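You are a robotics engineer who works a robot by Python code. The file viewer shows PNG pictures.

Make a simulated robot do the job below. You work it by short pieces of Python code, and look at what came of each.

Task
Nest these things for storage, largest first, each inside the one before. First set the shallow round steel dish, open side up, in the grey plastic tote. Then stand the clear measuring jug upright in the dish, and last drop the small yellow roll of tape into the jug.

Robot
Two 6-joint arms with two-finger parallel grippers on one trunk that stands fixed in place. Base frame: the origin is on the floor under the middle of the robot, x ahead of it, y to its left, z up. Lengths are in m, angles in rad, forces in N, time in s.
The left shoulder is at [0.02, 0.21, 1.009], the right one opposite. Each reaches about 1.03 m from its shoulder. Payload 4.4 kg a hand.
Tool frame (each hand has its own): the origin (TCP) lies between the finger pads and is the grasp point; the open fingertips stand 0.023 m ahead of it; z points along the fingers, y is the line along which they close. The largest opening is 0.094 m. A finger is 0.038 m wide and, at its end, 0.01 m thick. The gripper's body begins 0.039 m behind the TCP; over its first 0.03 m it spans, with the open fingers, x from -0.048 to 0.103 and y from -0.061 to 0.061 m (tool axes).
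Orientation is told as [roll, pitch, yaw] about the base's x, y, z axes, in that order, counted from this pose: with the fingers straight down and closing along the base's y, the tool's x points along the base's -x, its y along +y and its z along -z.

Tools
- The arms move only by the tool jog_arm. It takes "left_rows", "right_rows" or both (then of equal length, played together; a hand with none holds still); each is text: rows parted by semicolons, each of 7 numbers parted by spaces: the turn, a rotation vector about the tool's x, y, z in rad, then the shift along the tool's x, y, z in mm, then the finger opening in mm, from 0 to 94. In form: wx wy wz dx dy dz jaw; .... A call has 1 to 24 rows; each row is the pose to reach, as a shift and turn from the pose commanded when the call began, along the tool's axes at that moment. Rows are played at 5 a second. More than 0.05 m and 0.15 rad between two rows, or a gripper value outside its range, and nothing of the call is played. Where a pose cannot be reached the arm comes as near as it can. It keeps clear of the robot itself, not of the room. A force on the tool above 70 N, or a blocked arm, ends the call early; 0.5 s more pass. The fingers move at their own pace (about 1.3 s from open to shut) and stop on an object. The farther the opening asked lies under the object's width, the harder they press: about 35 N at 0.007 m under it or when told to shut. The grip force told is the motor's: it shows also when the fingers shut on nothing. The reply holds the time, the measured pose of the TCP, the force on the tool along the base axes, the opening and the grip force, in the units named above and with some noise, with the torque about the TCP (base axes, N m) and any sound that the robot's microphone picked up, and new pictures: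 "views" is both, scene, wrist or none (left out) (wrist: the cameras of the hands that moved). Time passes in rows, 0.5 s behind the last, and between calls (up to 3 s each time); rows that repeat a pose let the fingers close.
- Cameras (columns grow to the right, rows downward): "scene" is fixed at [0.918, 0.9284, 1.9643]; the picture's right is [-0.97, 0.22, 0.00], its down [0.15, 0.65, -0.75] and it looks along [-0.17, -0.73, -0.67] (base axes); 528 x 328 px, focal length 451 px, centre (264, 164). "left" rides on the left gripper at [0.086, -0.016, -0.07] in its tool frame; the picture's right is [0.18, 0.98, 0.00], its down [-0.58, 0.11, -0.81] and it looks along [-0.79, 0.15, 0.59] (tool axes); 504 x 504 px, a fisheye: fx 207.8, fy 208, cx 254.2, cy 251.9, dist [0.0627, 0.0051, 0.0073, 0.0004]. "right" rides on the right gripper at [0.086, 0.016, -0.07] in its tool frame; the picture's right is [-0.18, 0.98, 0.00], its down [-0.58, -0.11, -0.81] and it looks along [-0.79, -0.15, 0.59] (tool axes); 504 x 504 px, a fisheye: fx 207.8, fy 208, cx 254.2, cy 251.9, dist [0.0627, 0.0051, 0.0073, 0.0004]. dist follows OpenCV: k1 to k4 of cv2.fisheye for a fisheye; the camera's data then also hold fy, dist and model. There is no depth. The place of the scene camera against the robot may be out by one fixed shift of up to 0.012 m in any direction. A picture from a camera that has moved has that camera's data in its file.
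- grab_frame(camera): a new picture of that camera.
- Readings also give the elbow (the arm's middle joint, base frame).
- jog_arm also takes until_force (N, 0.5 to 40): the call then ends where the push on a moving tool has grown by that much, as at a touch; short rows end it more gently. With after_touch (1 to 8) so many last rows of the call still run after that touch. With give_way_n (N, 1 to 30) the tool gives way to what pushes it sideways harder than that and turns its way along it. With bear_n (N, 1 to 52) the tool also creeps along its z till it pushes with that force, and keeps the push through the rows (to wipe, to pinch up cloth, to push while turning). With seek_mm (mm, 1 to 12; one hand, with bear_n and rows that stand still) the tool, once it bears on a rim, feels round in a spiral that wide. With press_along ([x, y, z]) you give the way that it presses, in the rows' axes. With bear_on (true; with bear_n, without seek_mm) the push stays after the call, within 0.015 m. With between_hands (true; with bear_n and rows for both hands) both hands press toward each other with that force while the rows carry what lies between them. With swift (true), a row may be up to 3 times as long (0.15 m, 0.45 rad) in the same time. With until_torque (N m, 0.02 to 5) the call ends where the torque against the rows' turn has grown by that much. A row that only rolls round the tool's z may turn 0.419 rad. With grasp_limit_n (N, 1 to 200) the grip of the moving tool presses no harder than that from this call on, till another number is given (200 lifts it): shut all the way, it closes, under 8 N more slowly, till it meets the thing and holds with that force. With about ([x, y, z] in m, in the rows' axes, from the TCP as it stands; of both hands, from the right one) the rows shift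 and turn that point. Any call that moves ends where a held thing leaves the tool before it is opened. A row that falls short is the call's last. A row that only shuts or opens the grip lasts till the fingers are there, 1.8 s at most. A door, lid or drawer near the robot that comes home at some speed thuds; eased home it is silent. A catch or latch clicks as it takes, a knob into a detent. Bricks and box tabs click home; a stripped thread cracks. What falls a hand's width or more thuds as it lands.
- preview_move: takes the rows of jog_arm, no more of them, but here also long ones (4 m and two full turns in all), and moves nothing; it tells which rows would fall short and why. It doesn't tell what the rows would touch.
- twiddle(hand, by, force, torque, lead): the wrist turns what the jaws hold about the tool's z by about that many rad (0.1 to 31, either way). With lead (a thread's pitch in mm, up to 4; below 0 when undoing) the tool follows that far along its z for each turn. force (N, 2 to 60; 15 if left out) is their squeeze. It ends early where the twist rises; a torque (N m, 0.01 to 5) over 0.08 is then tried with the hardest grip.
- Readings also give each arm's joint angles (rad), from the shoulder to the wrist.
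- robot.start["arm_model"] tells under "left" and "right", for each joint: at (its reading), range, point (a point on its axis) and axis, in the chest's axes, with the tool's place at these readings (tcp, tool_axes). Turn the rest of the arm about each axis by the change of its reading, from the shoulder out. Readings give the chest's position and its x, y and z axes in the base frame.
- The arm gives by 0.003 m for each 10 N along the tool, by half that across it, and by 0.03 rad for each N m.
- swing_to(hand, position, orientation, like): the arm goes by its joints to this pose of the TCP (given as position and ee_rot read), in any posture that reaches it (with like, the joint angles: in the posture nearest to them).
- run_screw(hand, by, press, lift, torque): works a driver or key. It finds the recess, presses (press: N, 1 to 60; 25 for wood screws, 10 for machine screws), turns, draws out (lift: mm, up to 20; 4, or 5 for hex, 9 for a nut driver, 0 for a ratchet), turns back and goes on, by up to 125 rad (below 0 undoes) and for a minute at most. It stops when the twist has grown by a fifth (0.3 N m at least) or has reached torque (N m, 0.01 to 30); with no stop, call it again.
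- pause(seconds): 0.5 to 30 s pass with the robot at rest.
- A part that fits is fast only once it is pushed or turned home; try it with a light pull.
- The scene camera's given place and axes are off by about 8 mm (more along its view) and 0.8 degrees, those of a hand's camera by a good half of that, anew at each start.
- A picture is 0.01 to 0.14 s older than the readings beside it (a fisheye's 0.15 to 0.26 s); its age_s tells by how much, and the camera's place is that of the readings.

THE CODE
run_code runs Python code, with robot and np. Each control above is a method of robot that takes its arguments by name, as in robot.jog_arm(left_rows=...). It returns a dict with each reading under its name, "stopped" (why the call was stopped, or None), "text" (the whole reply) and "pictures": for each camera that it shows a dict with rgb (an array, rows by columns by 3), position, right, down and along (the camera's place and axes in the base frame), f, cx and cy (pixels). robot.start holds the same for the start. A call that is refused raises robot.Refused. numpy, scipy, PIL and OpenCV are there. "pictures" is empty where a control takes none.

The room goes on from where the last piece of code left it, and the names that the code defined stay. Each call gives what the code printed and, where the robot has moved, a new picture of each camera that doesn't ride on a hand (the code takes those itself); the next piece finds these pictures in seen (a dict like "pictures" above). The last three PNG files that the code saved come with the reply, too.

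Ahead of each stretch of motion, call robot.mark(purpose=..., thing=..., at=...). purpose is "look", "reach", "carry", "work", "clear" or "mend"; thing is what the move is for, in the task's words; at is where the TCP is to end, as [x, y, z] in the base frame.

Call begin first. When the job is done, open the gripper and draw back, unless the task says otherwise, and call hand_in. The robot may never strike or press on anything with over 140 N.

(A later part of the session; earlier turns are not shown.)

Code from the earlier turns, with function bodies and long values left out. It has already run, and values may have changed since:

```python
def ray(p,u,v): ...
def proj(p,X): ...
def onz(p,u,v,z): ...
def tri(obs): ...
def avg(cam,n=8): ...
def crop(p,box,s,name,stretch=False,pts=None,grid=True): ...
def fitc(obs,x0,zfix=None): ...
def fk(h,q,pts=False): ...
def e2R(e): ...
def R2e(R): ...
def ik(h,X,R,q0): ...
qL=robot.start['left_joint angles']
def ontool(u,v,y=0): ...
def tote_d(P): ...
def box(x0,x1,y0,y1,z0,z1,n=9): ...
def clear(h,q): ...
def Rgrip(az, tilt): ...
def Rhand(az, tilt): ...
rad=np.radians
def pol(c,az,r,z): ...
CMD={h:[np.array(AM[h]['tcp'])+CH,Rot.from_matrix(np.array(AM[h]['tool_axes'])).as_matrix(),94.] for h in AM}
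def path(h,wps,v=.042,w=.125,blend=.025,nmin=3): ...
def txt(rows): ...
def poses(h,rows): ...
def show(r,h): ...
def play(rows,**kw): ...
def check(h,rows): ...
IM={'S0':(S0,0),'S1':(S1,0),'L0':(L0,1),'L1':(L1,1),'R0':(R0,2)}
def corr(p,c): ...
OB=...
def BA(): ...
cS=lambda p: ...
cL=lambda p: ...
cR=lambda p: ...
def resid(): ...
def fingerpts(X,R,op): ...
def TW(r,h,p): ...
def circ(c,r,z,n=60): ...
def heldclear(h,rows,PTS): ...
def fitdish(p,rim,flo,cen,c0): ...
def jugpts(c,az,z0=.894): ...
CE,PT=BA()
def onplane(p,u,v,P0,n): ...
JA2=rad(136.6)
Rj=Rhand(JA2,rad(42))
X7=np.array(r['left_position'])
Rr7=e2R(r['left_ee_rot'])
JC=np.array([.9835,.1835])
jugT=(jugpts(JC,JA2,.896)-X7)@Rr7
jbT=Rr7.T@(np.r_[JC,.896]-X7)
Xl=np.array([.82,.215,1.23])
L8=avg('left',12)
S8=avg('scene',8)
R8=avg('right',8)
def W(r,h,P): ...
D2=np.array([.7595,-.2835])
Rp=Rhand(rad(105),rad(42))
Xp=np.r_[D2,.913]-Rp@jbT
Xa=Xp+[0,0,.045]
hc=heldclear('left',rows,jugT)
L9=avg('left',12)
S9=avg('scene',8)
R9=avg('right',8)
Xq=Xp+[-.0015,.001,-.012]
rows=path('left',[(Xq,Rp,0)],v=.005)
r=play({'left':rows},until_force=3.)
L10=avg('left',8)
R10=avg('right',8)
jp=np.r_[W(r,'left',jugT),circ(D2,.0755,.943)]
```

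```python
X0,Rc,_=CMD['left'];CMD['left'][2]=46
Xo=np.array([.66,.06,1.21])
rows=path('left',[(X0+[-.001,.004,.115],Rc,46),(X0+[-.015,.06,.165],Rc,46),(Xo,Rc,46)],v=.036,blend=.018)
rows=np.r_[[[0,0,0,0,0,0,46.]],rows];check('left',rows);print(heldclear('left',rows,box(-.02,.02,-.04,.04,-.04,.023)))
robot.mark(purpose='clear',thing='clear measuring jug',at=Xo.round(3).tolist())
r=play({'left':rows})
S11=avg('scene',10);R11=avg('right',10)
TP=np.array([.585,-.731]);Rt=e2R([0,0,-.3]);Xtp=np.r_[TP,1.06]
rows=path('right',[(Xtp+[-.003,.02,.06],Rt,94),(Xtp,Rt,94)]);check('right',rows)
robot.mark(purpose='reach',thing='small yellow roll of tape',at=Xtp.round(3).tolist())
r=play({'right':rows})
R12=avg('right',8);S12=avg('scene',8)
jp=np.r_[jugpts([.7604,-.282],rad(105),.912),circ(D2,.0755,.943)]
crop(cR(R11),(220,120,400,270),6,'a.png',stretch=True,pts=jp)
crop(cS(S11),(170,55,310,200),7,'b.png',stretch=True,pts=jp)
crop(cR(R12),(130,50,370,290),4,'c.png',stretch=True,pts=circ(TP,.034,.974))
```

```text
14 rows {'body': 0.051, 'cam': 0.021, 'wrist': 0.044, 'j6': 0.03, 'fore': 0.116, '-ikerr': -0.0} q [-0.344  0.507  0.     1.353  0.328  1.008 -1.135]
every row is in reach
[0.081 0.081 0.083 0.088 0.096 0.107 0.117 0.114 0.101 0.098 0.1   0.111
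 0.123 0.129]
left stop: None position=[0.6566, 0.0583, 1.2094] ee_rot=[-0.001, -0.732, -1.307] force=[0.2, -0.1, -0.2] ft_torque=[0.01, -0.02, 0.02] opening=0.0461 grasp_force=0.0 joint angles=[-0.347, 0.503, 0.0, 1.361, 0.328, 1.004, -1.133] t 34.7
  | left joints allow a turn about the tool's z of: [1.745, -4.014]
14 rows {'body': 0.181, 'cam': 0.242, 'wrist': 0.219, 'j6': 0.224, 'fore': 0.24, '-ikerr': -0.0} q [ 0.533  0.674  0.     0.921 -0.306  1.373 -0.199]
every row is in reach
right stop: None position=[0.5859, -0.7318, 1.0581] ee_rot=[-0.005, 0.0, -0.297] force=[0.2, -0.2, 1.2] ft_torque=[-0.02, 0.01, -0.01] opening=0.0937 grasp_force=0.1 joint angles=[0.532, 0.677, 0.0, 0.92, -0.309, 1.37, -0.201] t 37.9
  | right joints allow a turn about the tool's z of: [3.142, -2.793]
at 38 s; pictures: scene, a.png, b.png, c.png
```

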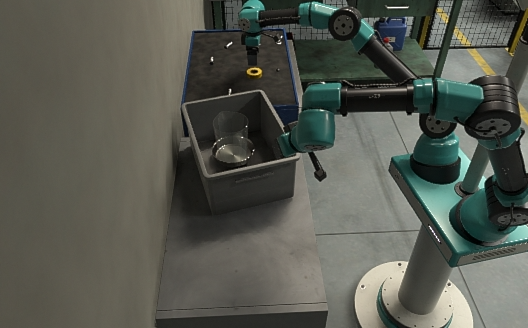

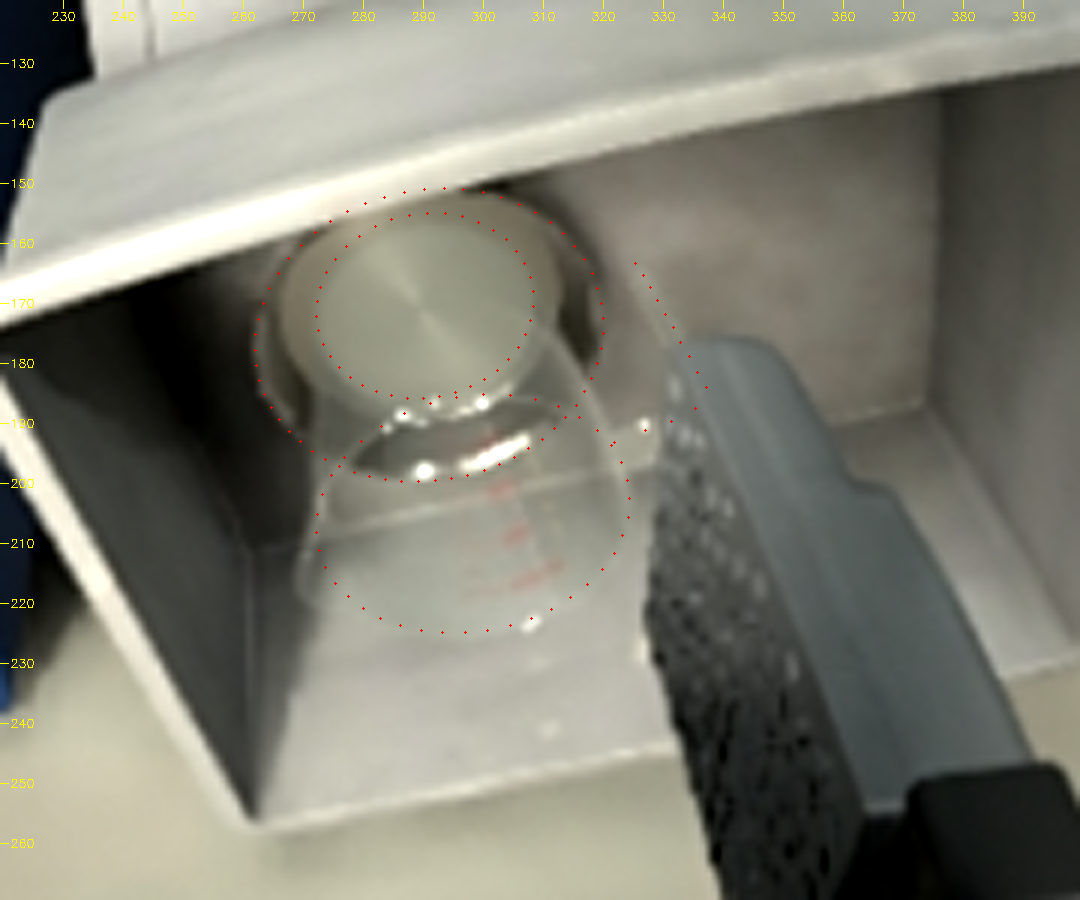

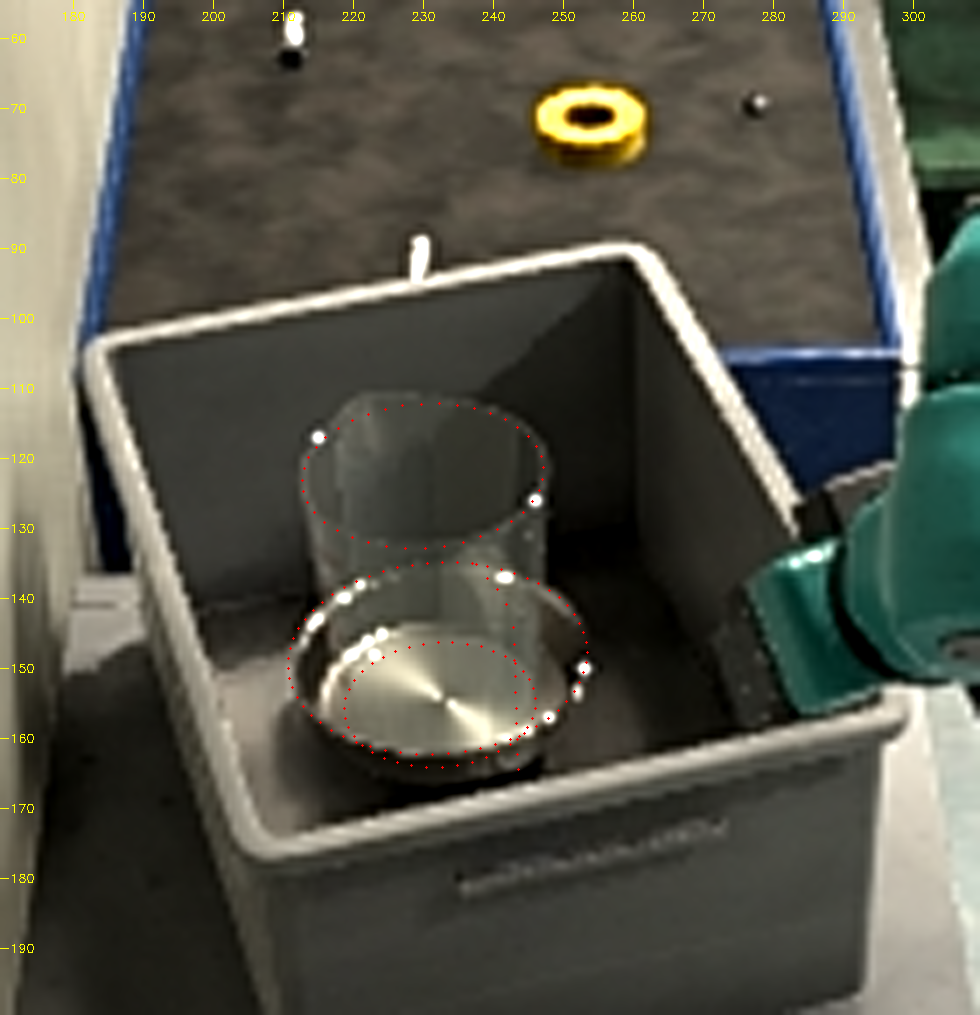

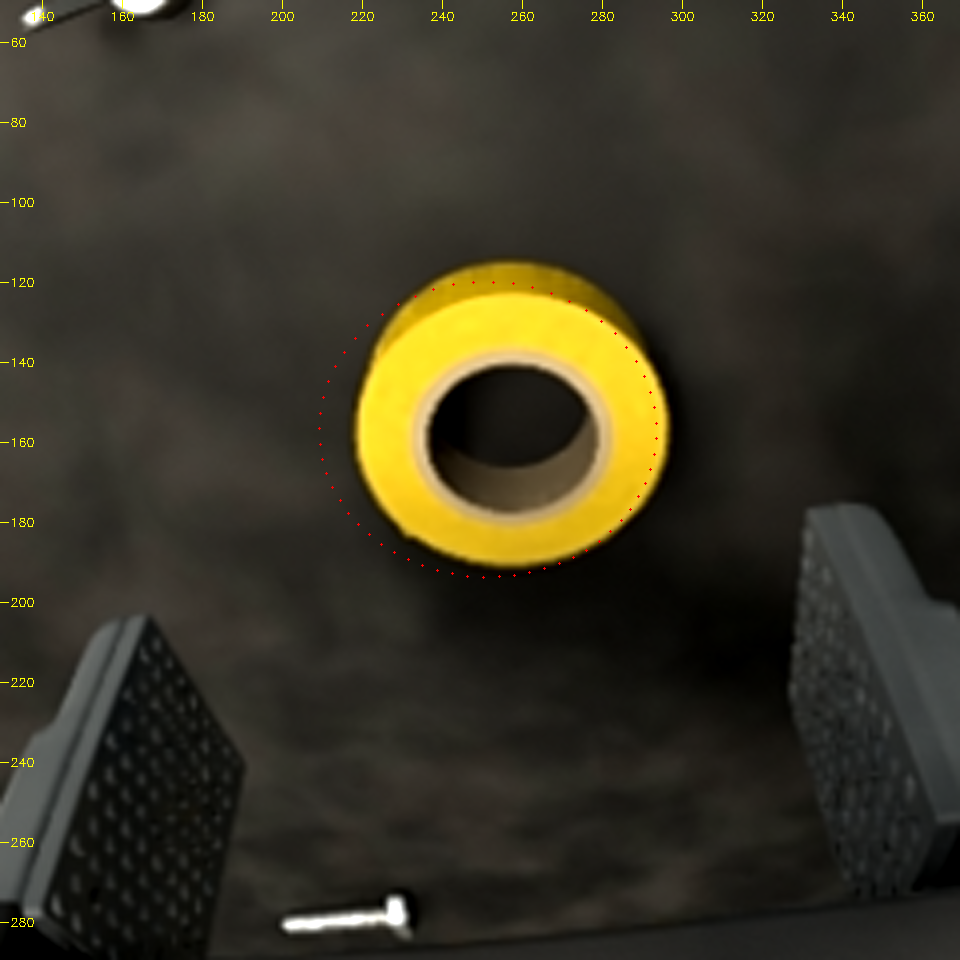

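```python
tp=[(218.3,157),(296.7,157),(257,122.5),(257,191.2),(229,132),(285,132),(285,181)]
x,e=fitc([(cR(R12),tp)],[.58,-.73,.97,.03],zfix=.974);uv=proj(cR(R12),[x[0],x[1],.974])[0];print(x,e,uv)
IM['R12']=(R12,2);OB['Tape']=OB['Tape'][:2]+[('R12',*uv)]
OB['bolt']=[('R12',229,277.5),('R0',113.5,224.5),('S0',211,62.3)]
CE,PT=BA()
zt=PT['Tape'][2]
x,e=fitc([(cR(R12),tp)],[.58,-.73,.97,.03],zfix=zt);print(x,e)
for h in [.015,.017,.019,.021,.023]: print(h,proj(cR(R12),circ(x,x[3],zt-h,400))[:,1].min())
```

```text
[ 0.5866 -0.7264 -0.3761  0.0316] 0.0005 [257.39778648 160.05655841]
cam [[ 0.001   0.0028 -0.0072 -0.0034 -0.002   0.0089]
 [-0.0052  0.004  -0.0075 -0.0044  0.0053  0.0003]
 [ 0.0025  0.0011  0.0037  0.0007 -0.0002  0.0038]] table 0.8974 0.0014 rms 0.86 2.9
dishf [0.7428 0.2125 0.9093] [0.0012 0.001  0.0019]
t1 [0.6519 0.2588 0.8974] [0.0009 0.0006 0.0015]
t2 [0.8577 0.3097 0.8976] [0.0016 0.001  0.0015]
t3 [0.6261 0.3702 0.8974] [0.001  0.0009 0.0015]
t4 [ 0.6103 -0.2791  0.8974] [0.0015 0.0015 0.0016]
t5 [ 0.5481 -0.2682  0.8974] [0.0014 0.0014 0.0016]
t6 [ 0.4916 -0.3676  0.8973] [0.0014 0.0015 0.0016]
t7 [0.8461 0.1123 0.8975] [0.0015 0.0014 0.0015]
A [ 0.6301 -0.4165  1.0763] [0.0017 0.0017 0.0023]
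B [ 0.8969 -0.3964  1.078 ] [0.0018 0.0015 0.0011]
C [ 0.8721 -0.021   1.075 ] [0.0019 0.0018 0.0019]
D [ 0.5987 -0.0473  1.077 ] [0.0012 0.0011 0.0015]
ring [ 0.7297 -0.339   0.8992] [0.002  0.0019 0.0028]
fB [ 0.8937 -0.3917  0.9082] [0.0044 0.0027 0.0048]
jugb [0.98   0.1826 0.8979] [0.0021 0.0021 0.0027]
Tape [ 0.5848 -0.7255  0.9777] [0.0014 0.001  0.0026]
hb [0.9151 0.2477 0.9257] [0.0013 0.0012 0.0012]
hk [0.9149 0.2479 1.0248] [0.002  0.0016 0.0022]
blue1 [ 0.4718 -0.4561  0.9643] [0.0014 0.0023 0.0043]
blue2 [ 0.7942 -1.1924  0.9683] [0.0035 0.0109 0.0058]
dish2 [ 0.7579 -0.2832  0.9132] [0.0015 0.0014 0.0023]
bolt [ 0.7483 -0.8605  0.9657] [0.0029 0.0025 0.0024]
[ 0.5848 -0.7256  0.9596  0.0308] 0.0005
0.015 115.76418177231992
0.017 114.99617170909968
0.019 114.24421886771276
0.021 113.50783623171677
0.023 112.78655576487682
at 38 s; pictures: none, as the robot has not moved
```

```python
Xt=np.array([.585,-.7257,.9865])
rows=path('right',[(Xt,Rt,80)],v=.022)
shut=rows[-1].copy();shut[6]=45
rows=np.r_[rows,rows[-1:],[shut]]
robot.mark(purpose='reach',thing='small yellow roll of tape',at=Xt.round(3).tolist())
r=play({'right':rows},grasp_limit_n=20)
R13=avg('right',6)
crop(cR(R13),(130,90,390,310),4,'c.png',stretch=True,pts=circ(Xt,.031,.977))
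```

```text
right stop: None position=[0.5848, -0.7266, 0.9854] ee_rot=[-0.003, 0.002, -0.296] force=[1.3, 0.4, -0.4] ft_torque=[0.03, 0.0, 0.01] opening=0.0607 grasp_force=20.6 joint angles=[0.559, 0.702, 0.0, 1.061, -0.321, 1.206, -0.171] t 40.7
  | right joints allow a turn about the tool's z of: [3.142, -2.793]
at 41 s; pictures: scene, c.png
```

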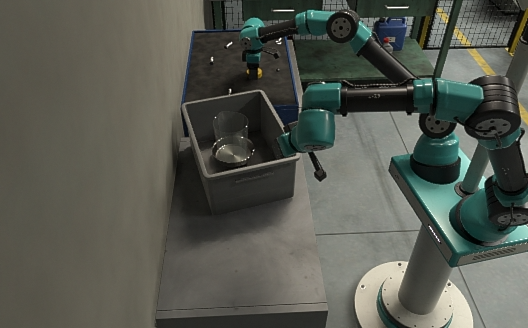

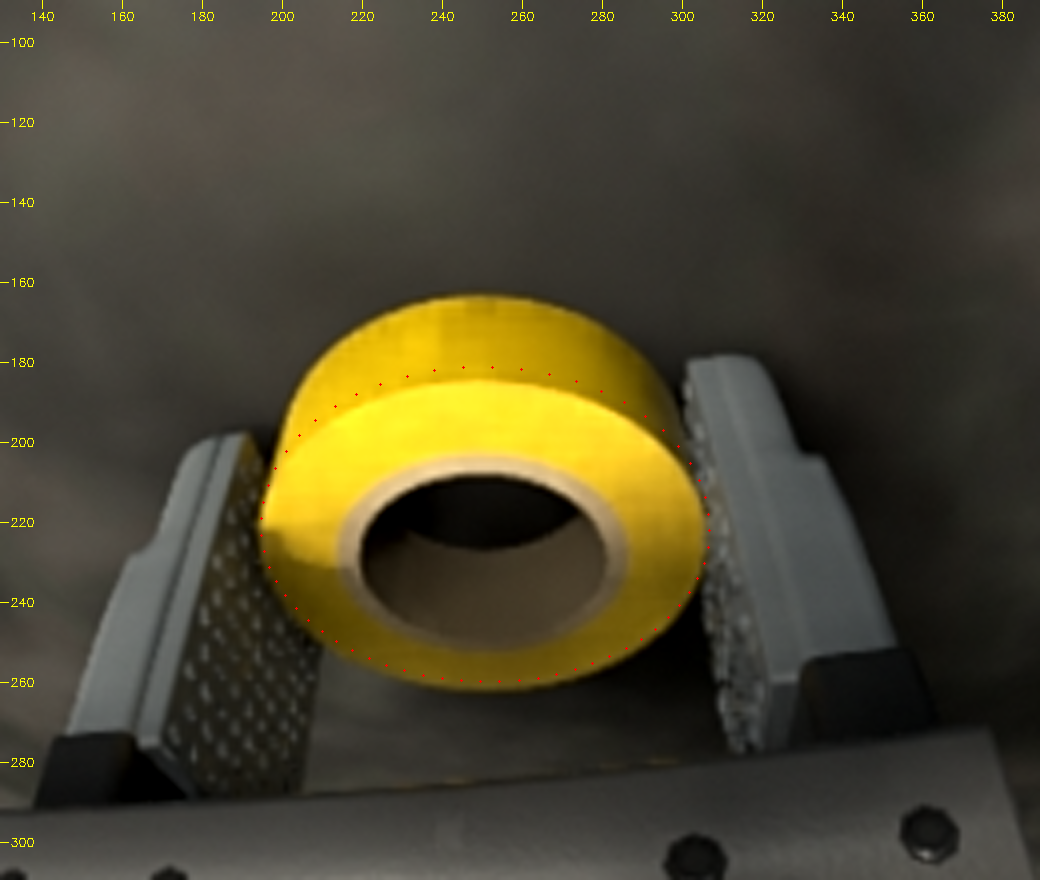

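```python
Rt2=e2R([0,0,-.1]);Xd=np.array([.760,-.282,1.105])
rows=path('right',[([.587,-.72,1.06],Rt,45),([.64,-.57,1.15],Rt,45),([.755,-.295,1.155],Rt2,45),(Xd,Rt2,45)],v=.04,blend=.025);check('right',rows)
hc=heldclear('right',rows,box(-.032,.032,-.046,.046,-.04,.028));print(hc);assert hc.min()>.03
robot.mark(purpose='carry',thing='small yellow roll of tape',at=Xd.round(3).tolist())
r=play({'right':rows})
R14=avg('right',10);S14=avg('scene',8);L14=avg('left',8)
tpp=circ(r['right_position'],.031,r['right_position'][2]-.008)
crop(cR(R14),(100,40,400,300),4,'a.png',stretch=True,pts=jp)
crop(cS(S14),(170,55,310,200),7,'b.png',stretch=True,pts=np.r_[jp,tpp])
crop(cL(L14),(180,100,330,280),6,'c.png',stretch=True,pts=np.r_[jp,tpp])
```

```text
18 rows {'body': 0.087, 'cam': 0.098, 'wrist': 0.128, 'j6': 0.178, 'fore': 0.188, '-ikerr': -0.0} q [-0.124  0.793  0.     1.    -0.352  1.405  0.293]
every row is in reach
[0.245 0.242 0.228 0.2   0.168 0.137 0.109 0.083 0.059 0.046 0.046 0.047
 0.047 0.049 0.062 0.071 0.073 0.075]
right stop: None position=[0.7607, -0.2807, 1.1053] ee_rot=[0.003, 0.004, -0.101] force=[-0.2, 0.2, -0.2] ft_torque=[-0.02, -0.01, -0.02] opening=0.0606 grasp_force=19.3 joint angles=[-0.124, 0.796, 0.0, 0.993, -0.347, 1.41, 0.291] t 44.7
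  | right joints allow a turn about the tool's z of: [2.618, -3.316]
at 45 s; pictures: scene, a.png, b.png, c.png
```

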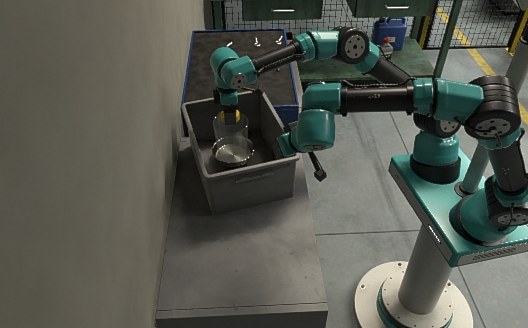

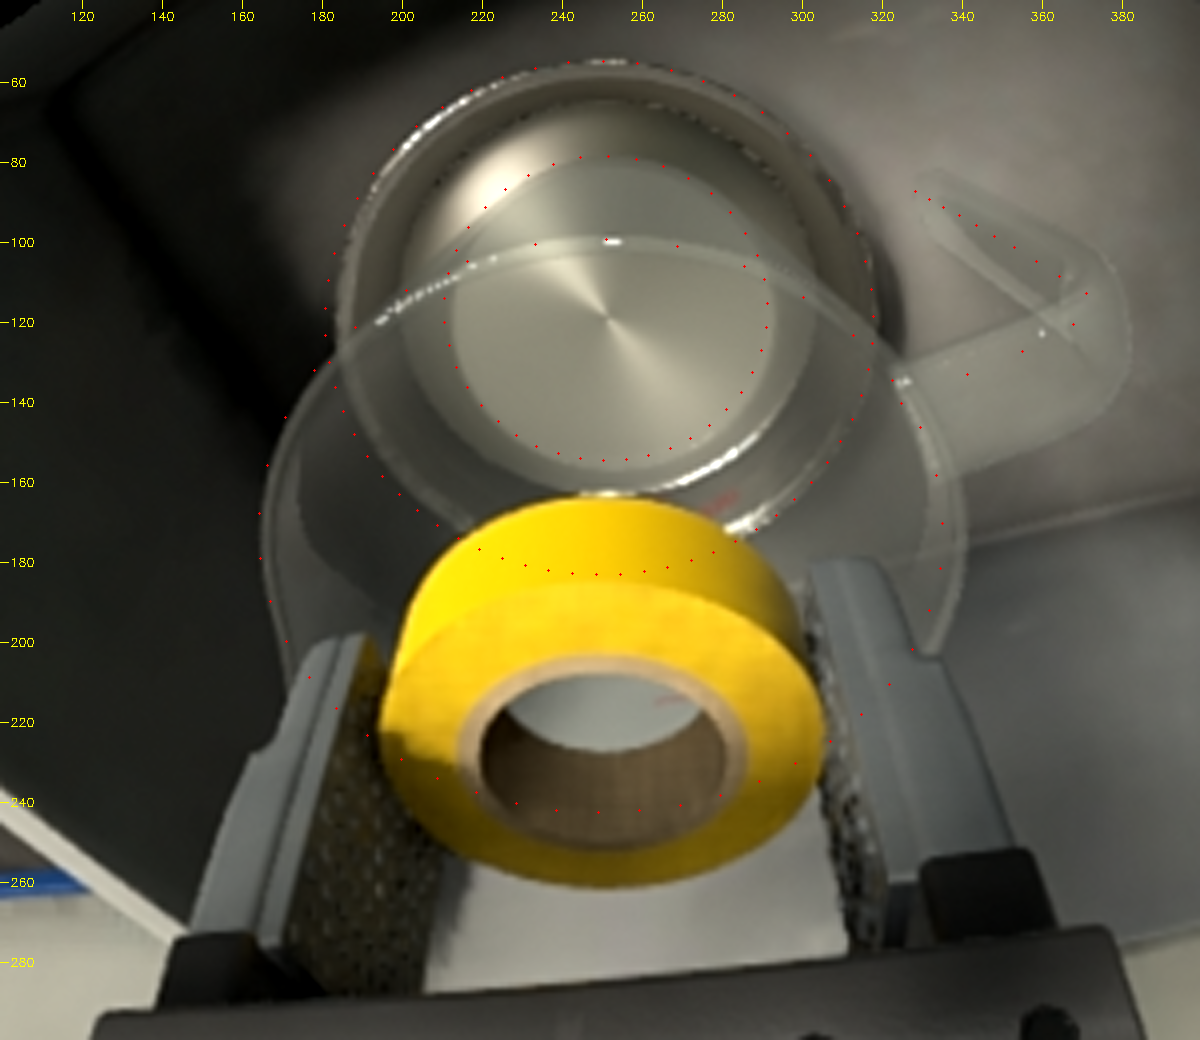

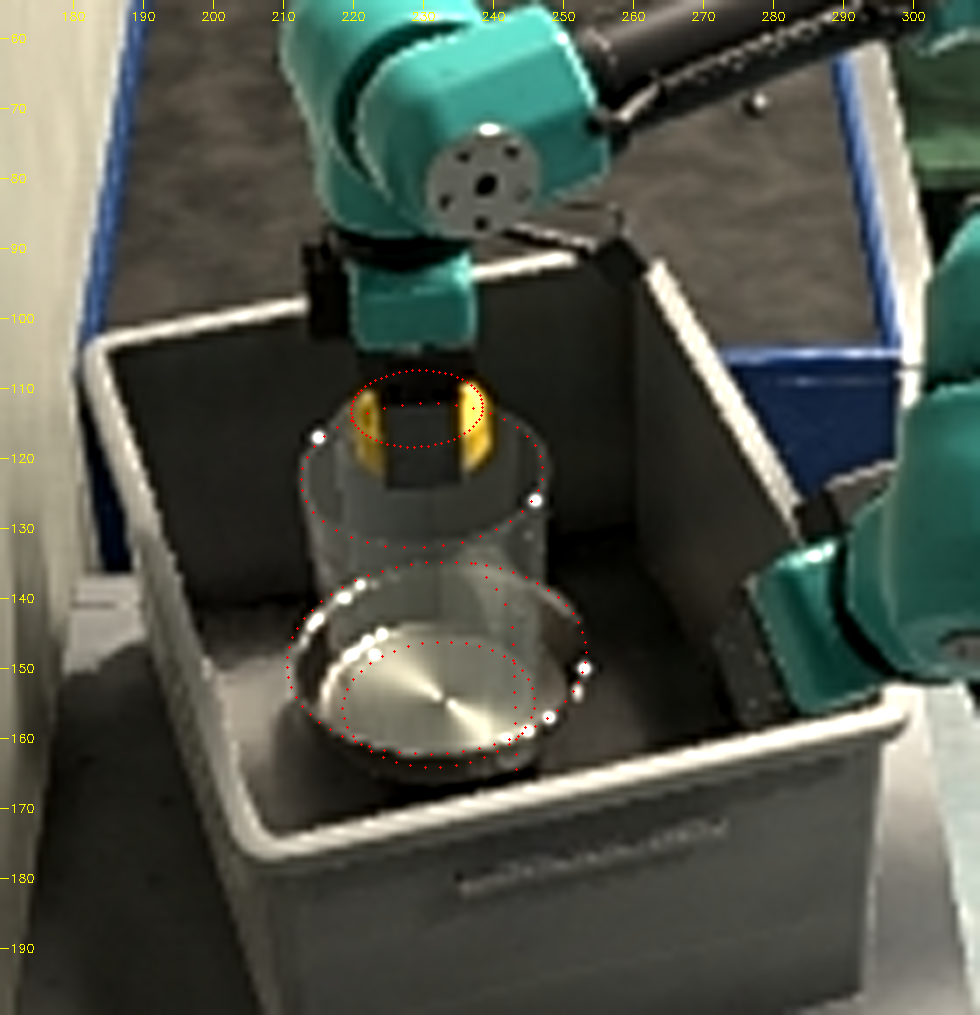

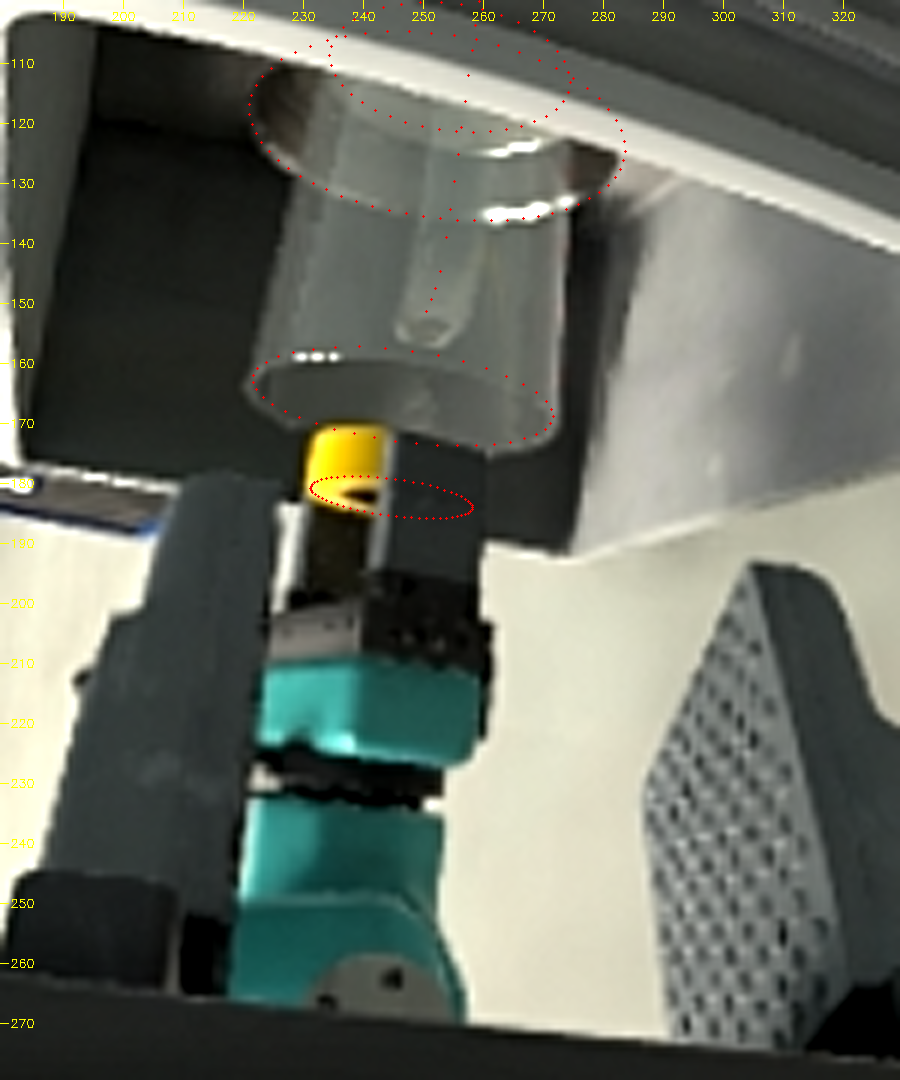

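```python
Xr=np.array([.7595,-.2812,1.05])
rows=path('right',[(Xr,Rt2,45)],v=.016);check('right',rows)
robot.mark(purpose='carry',thing='small yellow roll of tape',at=Xr.round(3).tolist())
r=play({'right':rows})
if not r['stopped'] and np.linalg.norm(r['right_force'])<3.5:
    Xu=np.array([.70,-.33,1.21])
    CMD['right'][2]=67
    rows=path('right',[(Xr+[0,0,.09],Rt2,67),(Xu,Rt2,67)],v=.03,blend=.015)
    rows=np.r_[[[0,0,0,0,0,0,67.]]*2,rows];check('right',rows)
    robot.mark(purpose='clear',thing='small yellow roll of tape',at=Xu.tolist())
    r=play({'right':rows})
R15=avg('right',10);S15=avg('scene',10);L15=avg('left',8)
crop(cR(R15),(150,40,400,260),4,'a.png',stretch=True,pts=jp)
crop(cS(S15),(170,20,320,225),5,'b.png',stretch=True,pts=np.r_[jp,[PT[k] for k in 'ABCD']])
crop(cL(L15),(180,80,330,230),6,'c.png',stretch=True,pts=jp)
```

```text
6 rows {'body': 0.059, 'cam': 0.053, 'wrist': 0.099, 'j6': 0.13, 'fore': 0.146, '-ikerr': -0.0} q [-0.099  0.807  0.     1.114 -0.364  1.277  0.316]
every row is in reach
right stop: None position=[0.7593, -0.2822, 1.0504] ee_rot=[0.005, 0.004, -0.101] force=[-0.7, -0.1, -1.2] ft_torque=[0.0, 0.03, 0.01] opening=0.0606 grasp_force=20.4 joint angles=[-0.098, 0.806, 0.0, 1.11, -0.36, 1.281, 0.312] t 46.4
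  | right joints allow a turn about the tool's z of: [2.618, -3.316]
11 rows {'body': 0.059, 'cam': 0.053, 'wrist': 0.099, 'j6': 0.13, 'fore': 0.146, '-ikerr': -0.0} q [-0.122  0.614  0.     1.03  -0.347  1.544  0.24 ]
every row is in reach
right stop: None position=[0.6992, -0.3309, 1.2098] ee_rot=[0.005, 0.004, -0.101] force=[0.1, -0.5, 0.4] ft_torque=[0.0, -0.05, 0.03] opening=0.0669 grasp_force=0.0 joint angles=[-0.119, 0.611, 0.0, 1.033, -0.342, 1.545, 0.239] t 49.2
  | right joints allow a turn about the tool's z of: [2.618, -3.142]
  | heard: thud
at 49 s; pictures: scene, a.png, b.png, c.png
```

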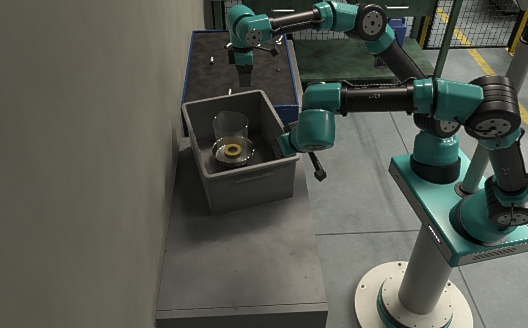

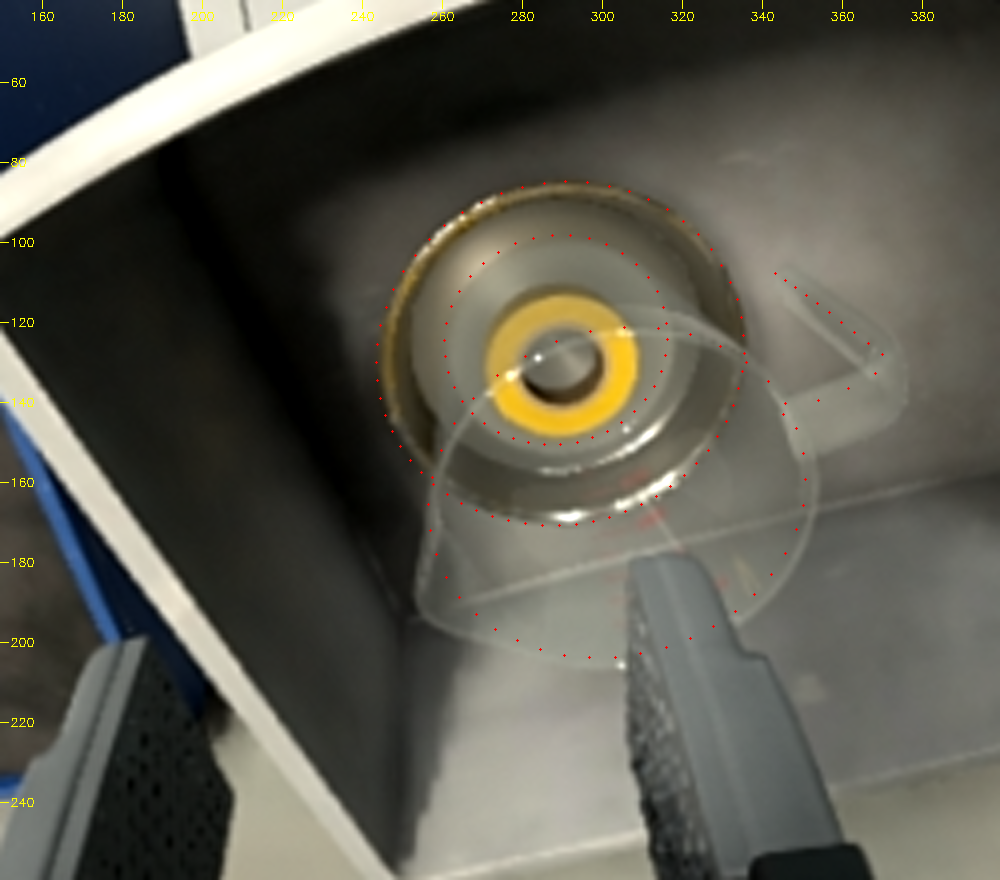

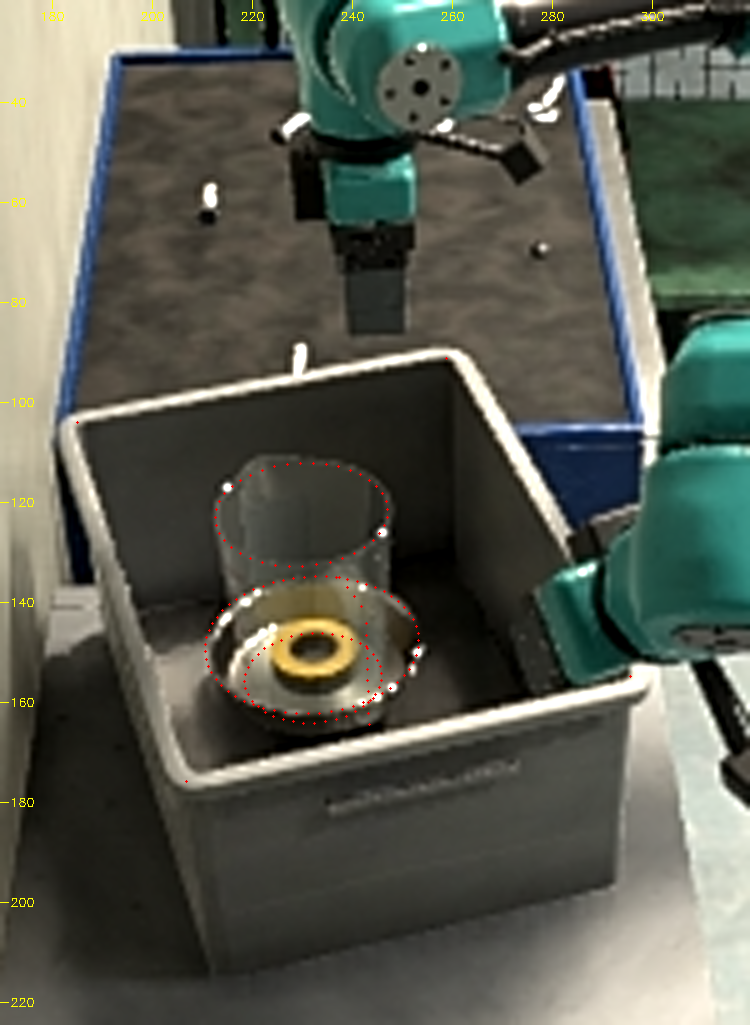

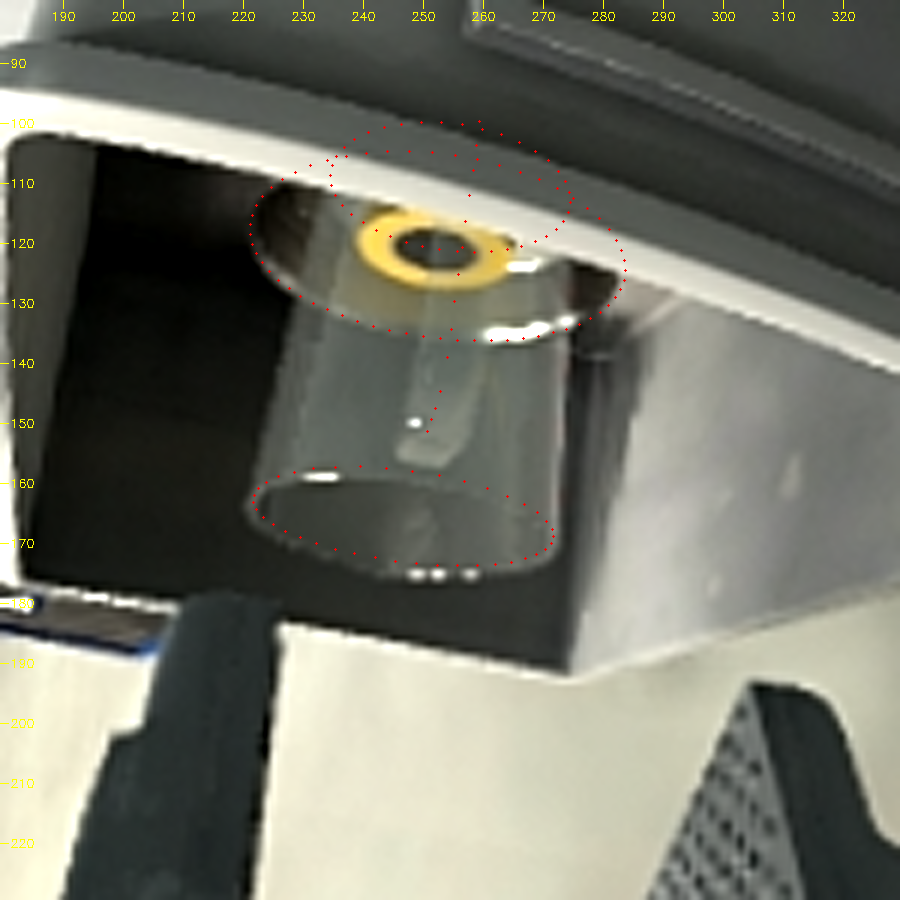

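Request:
hand_in()

```text
Handed in.
```

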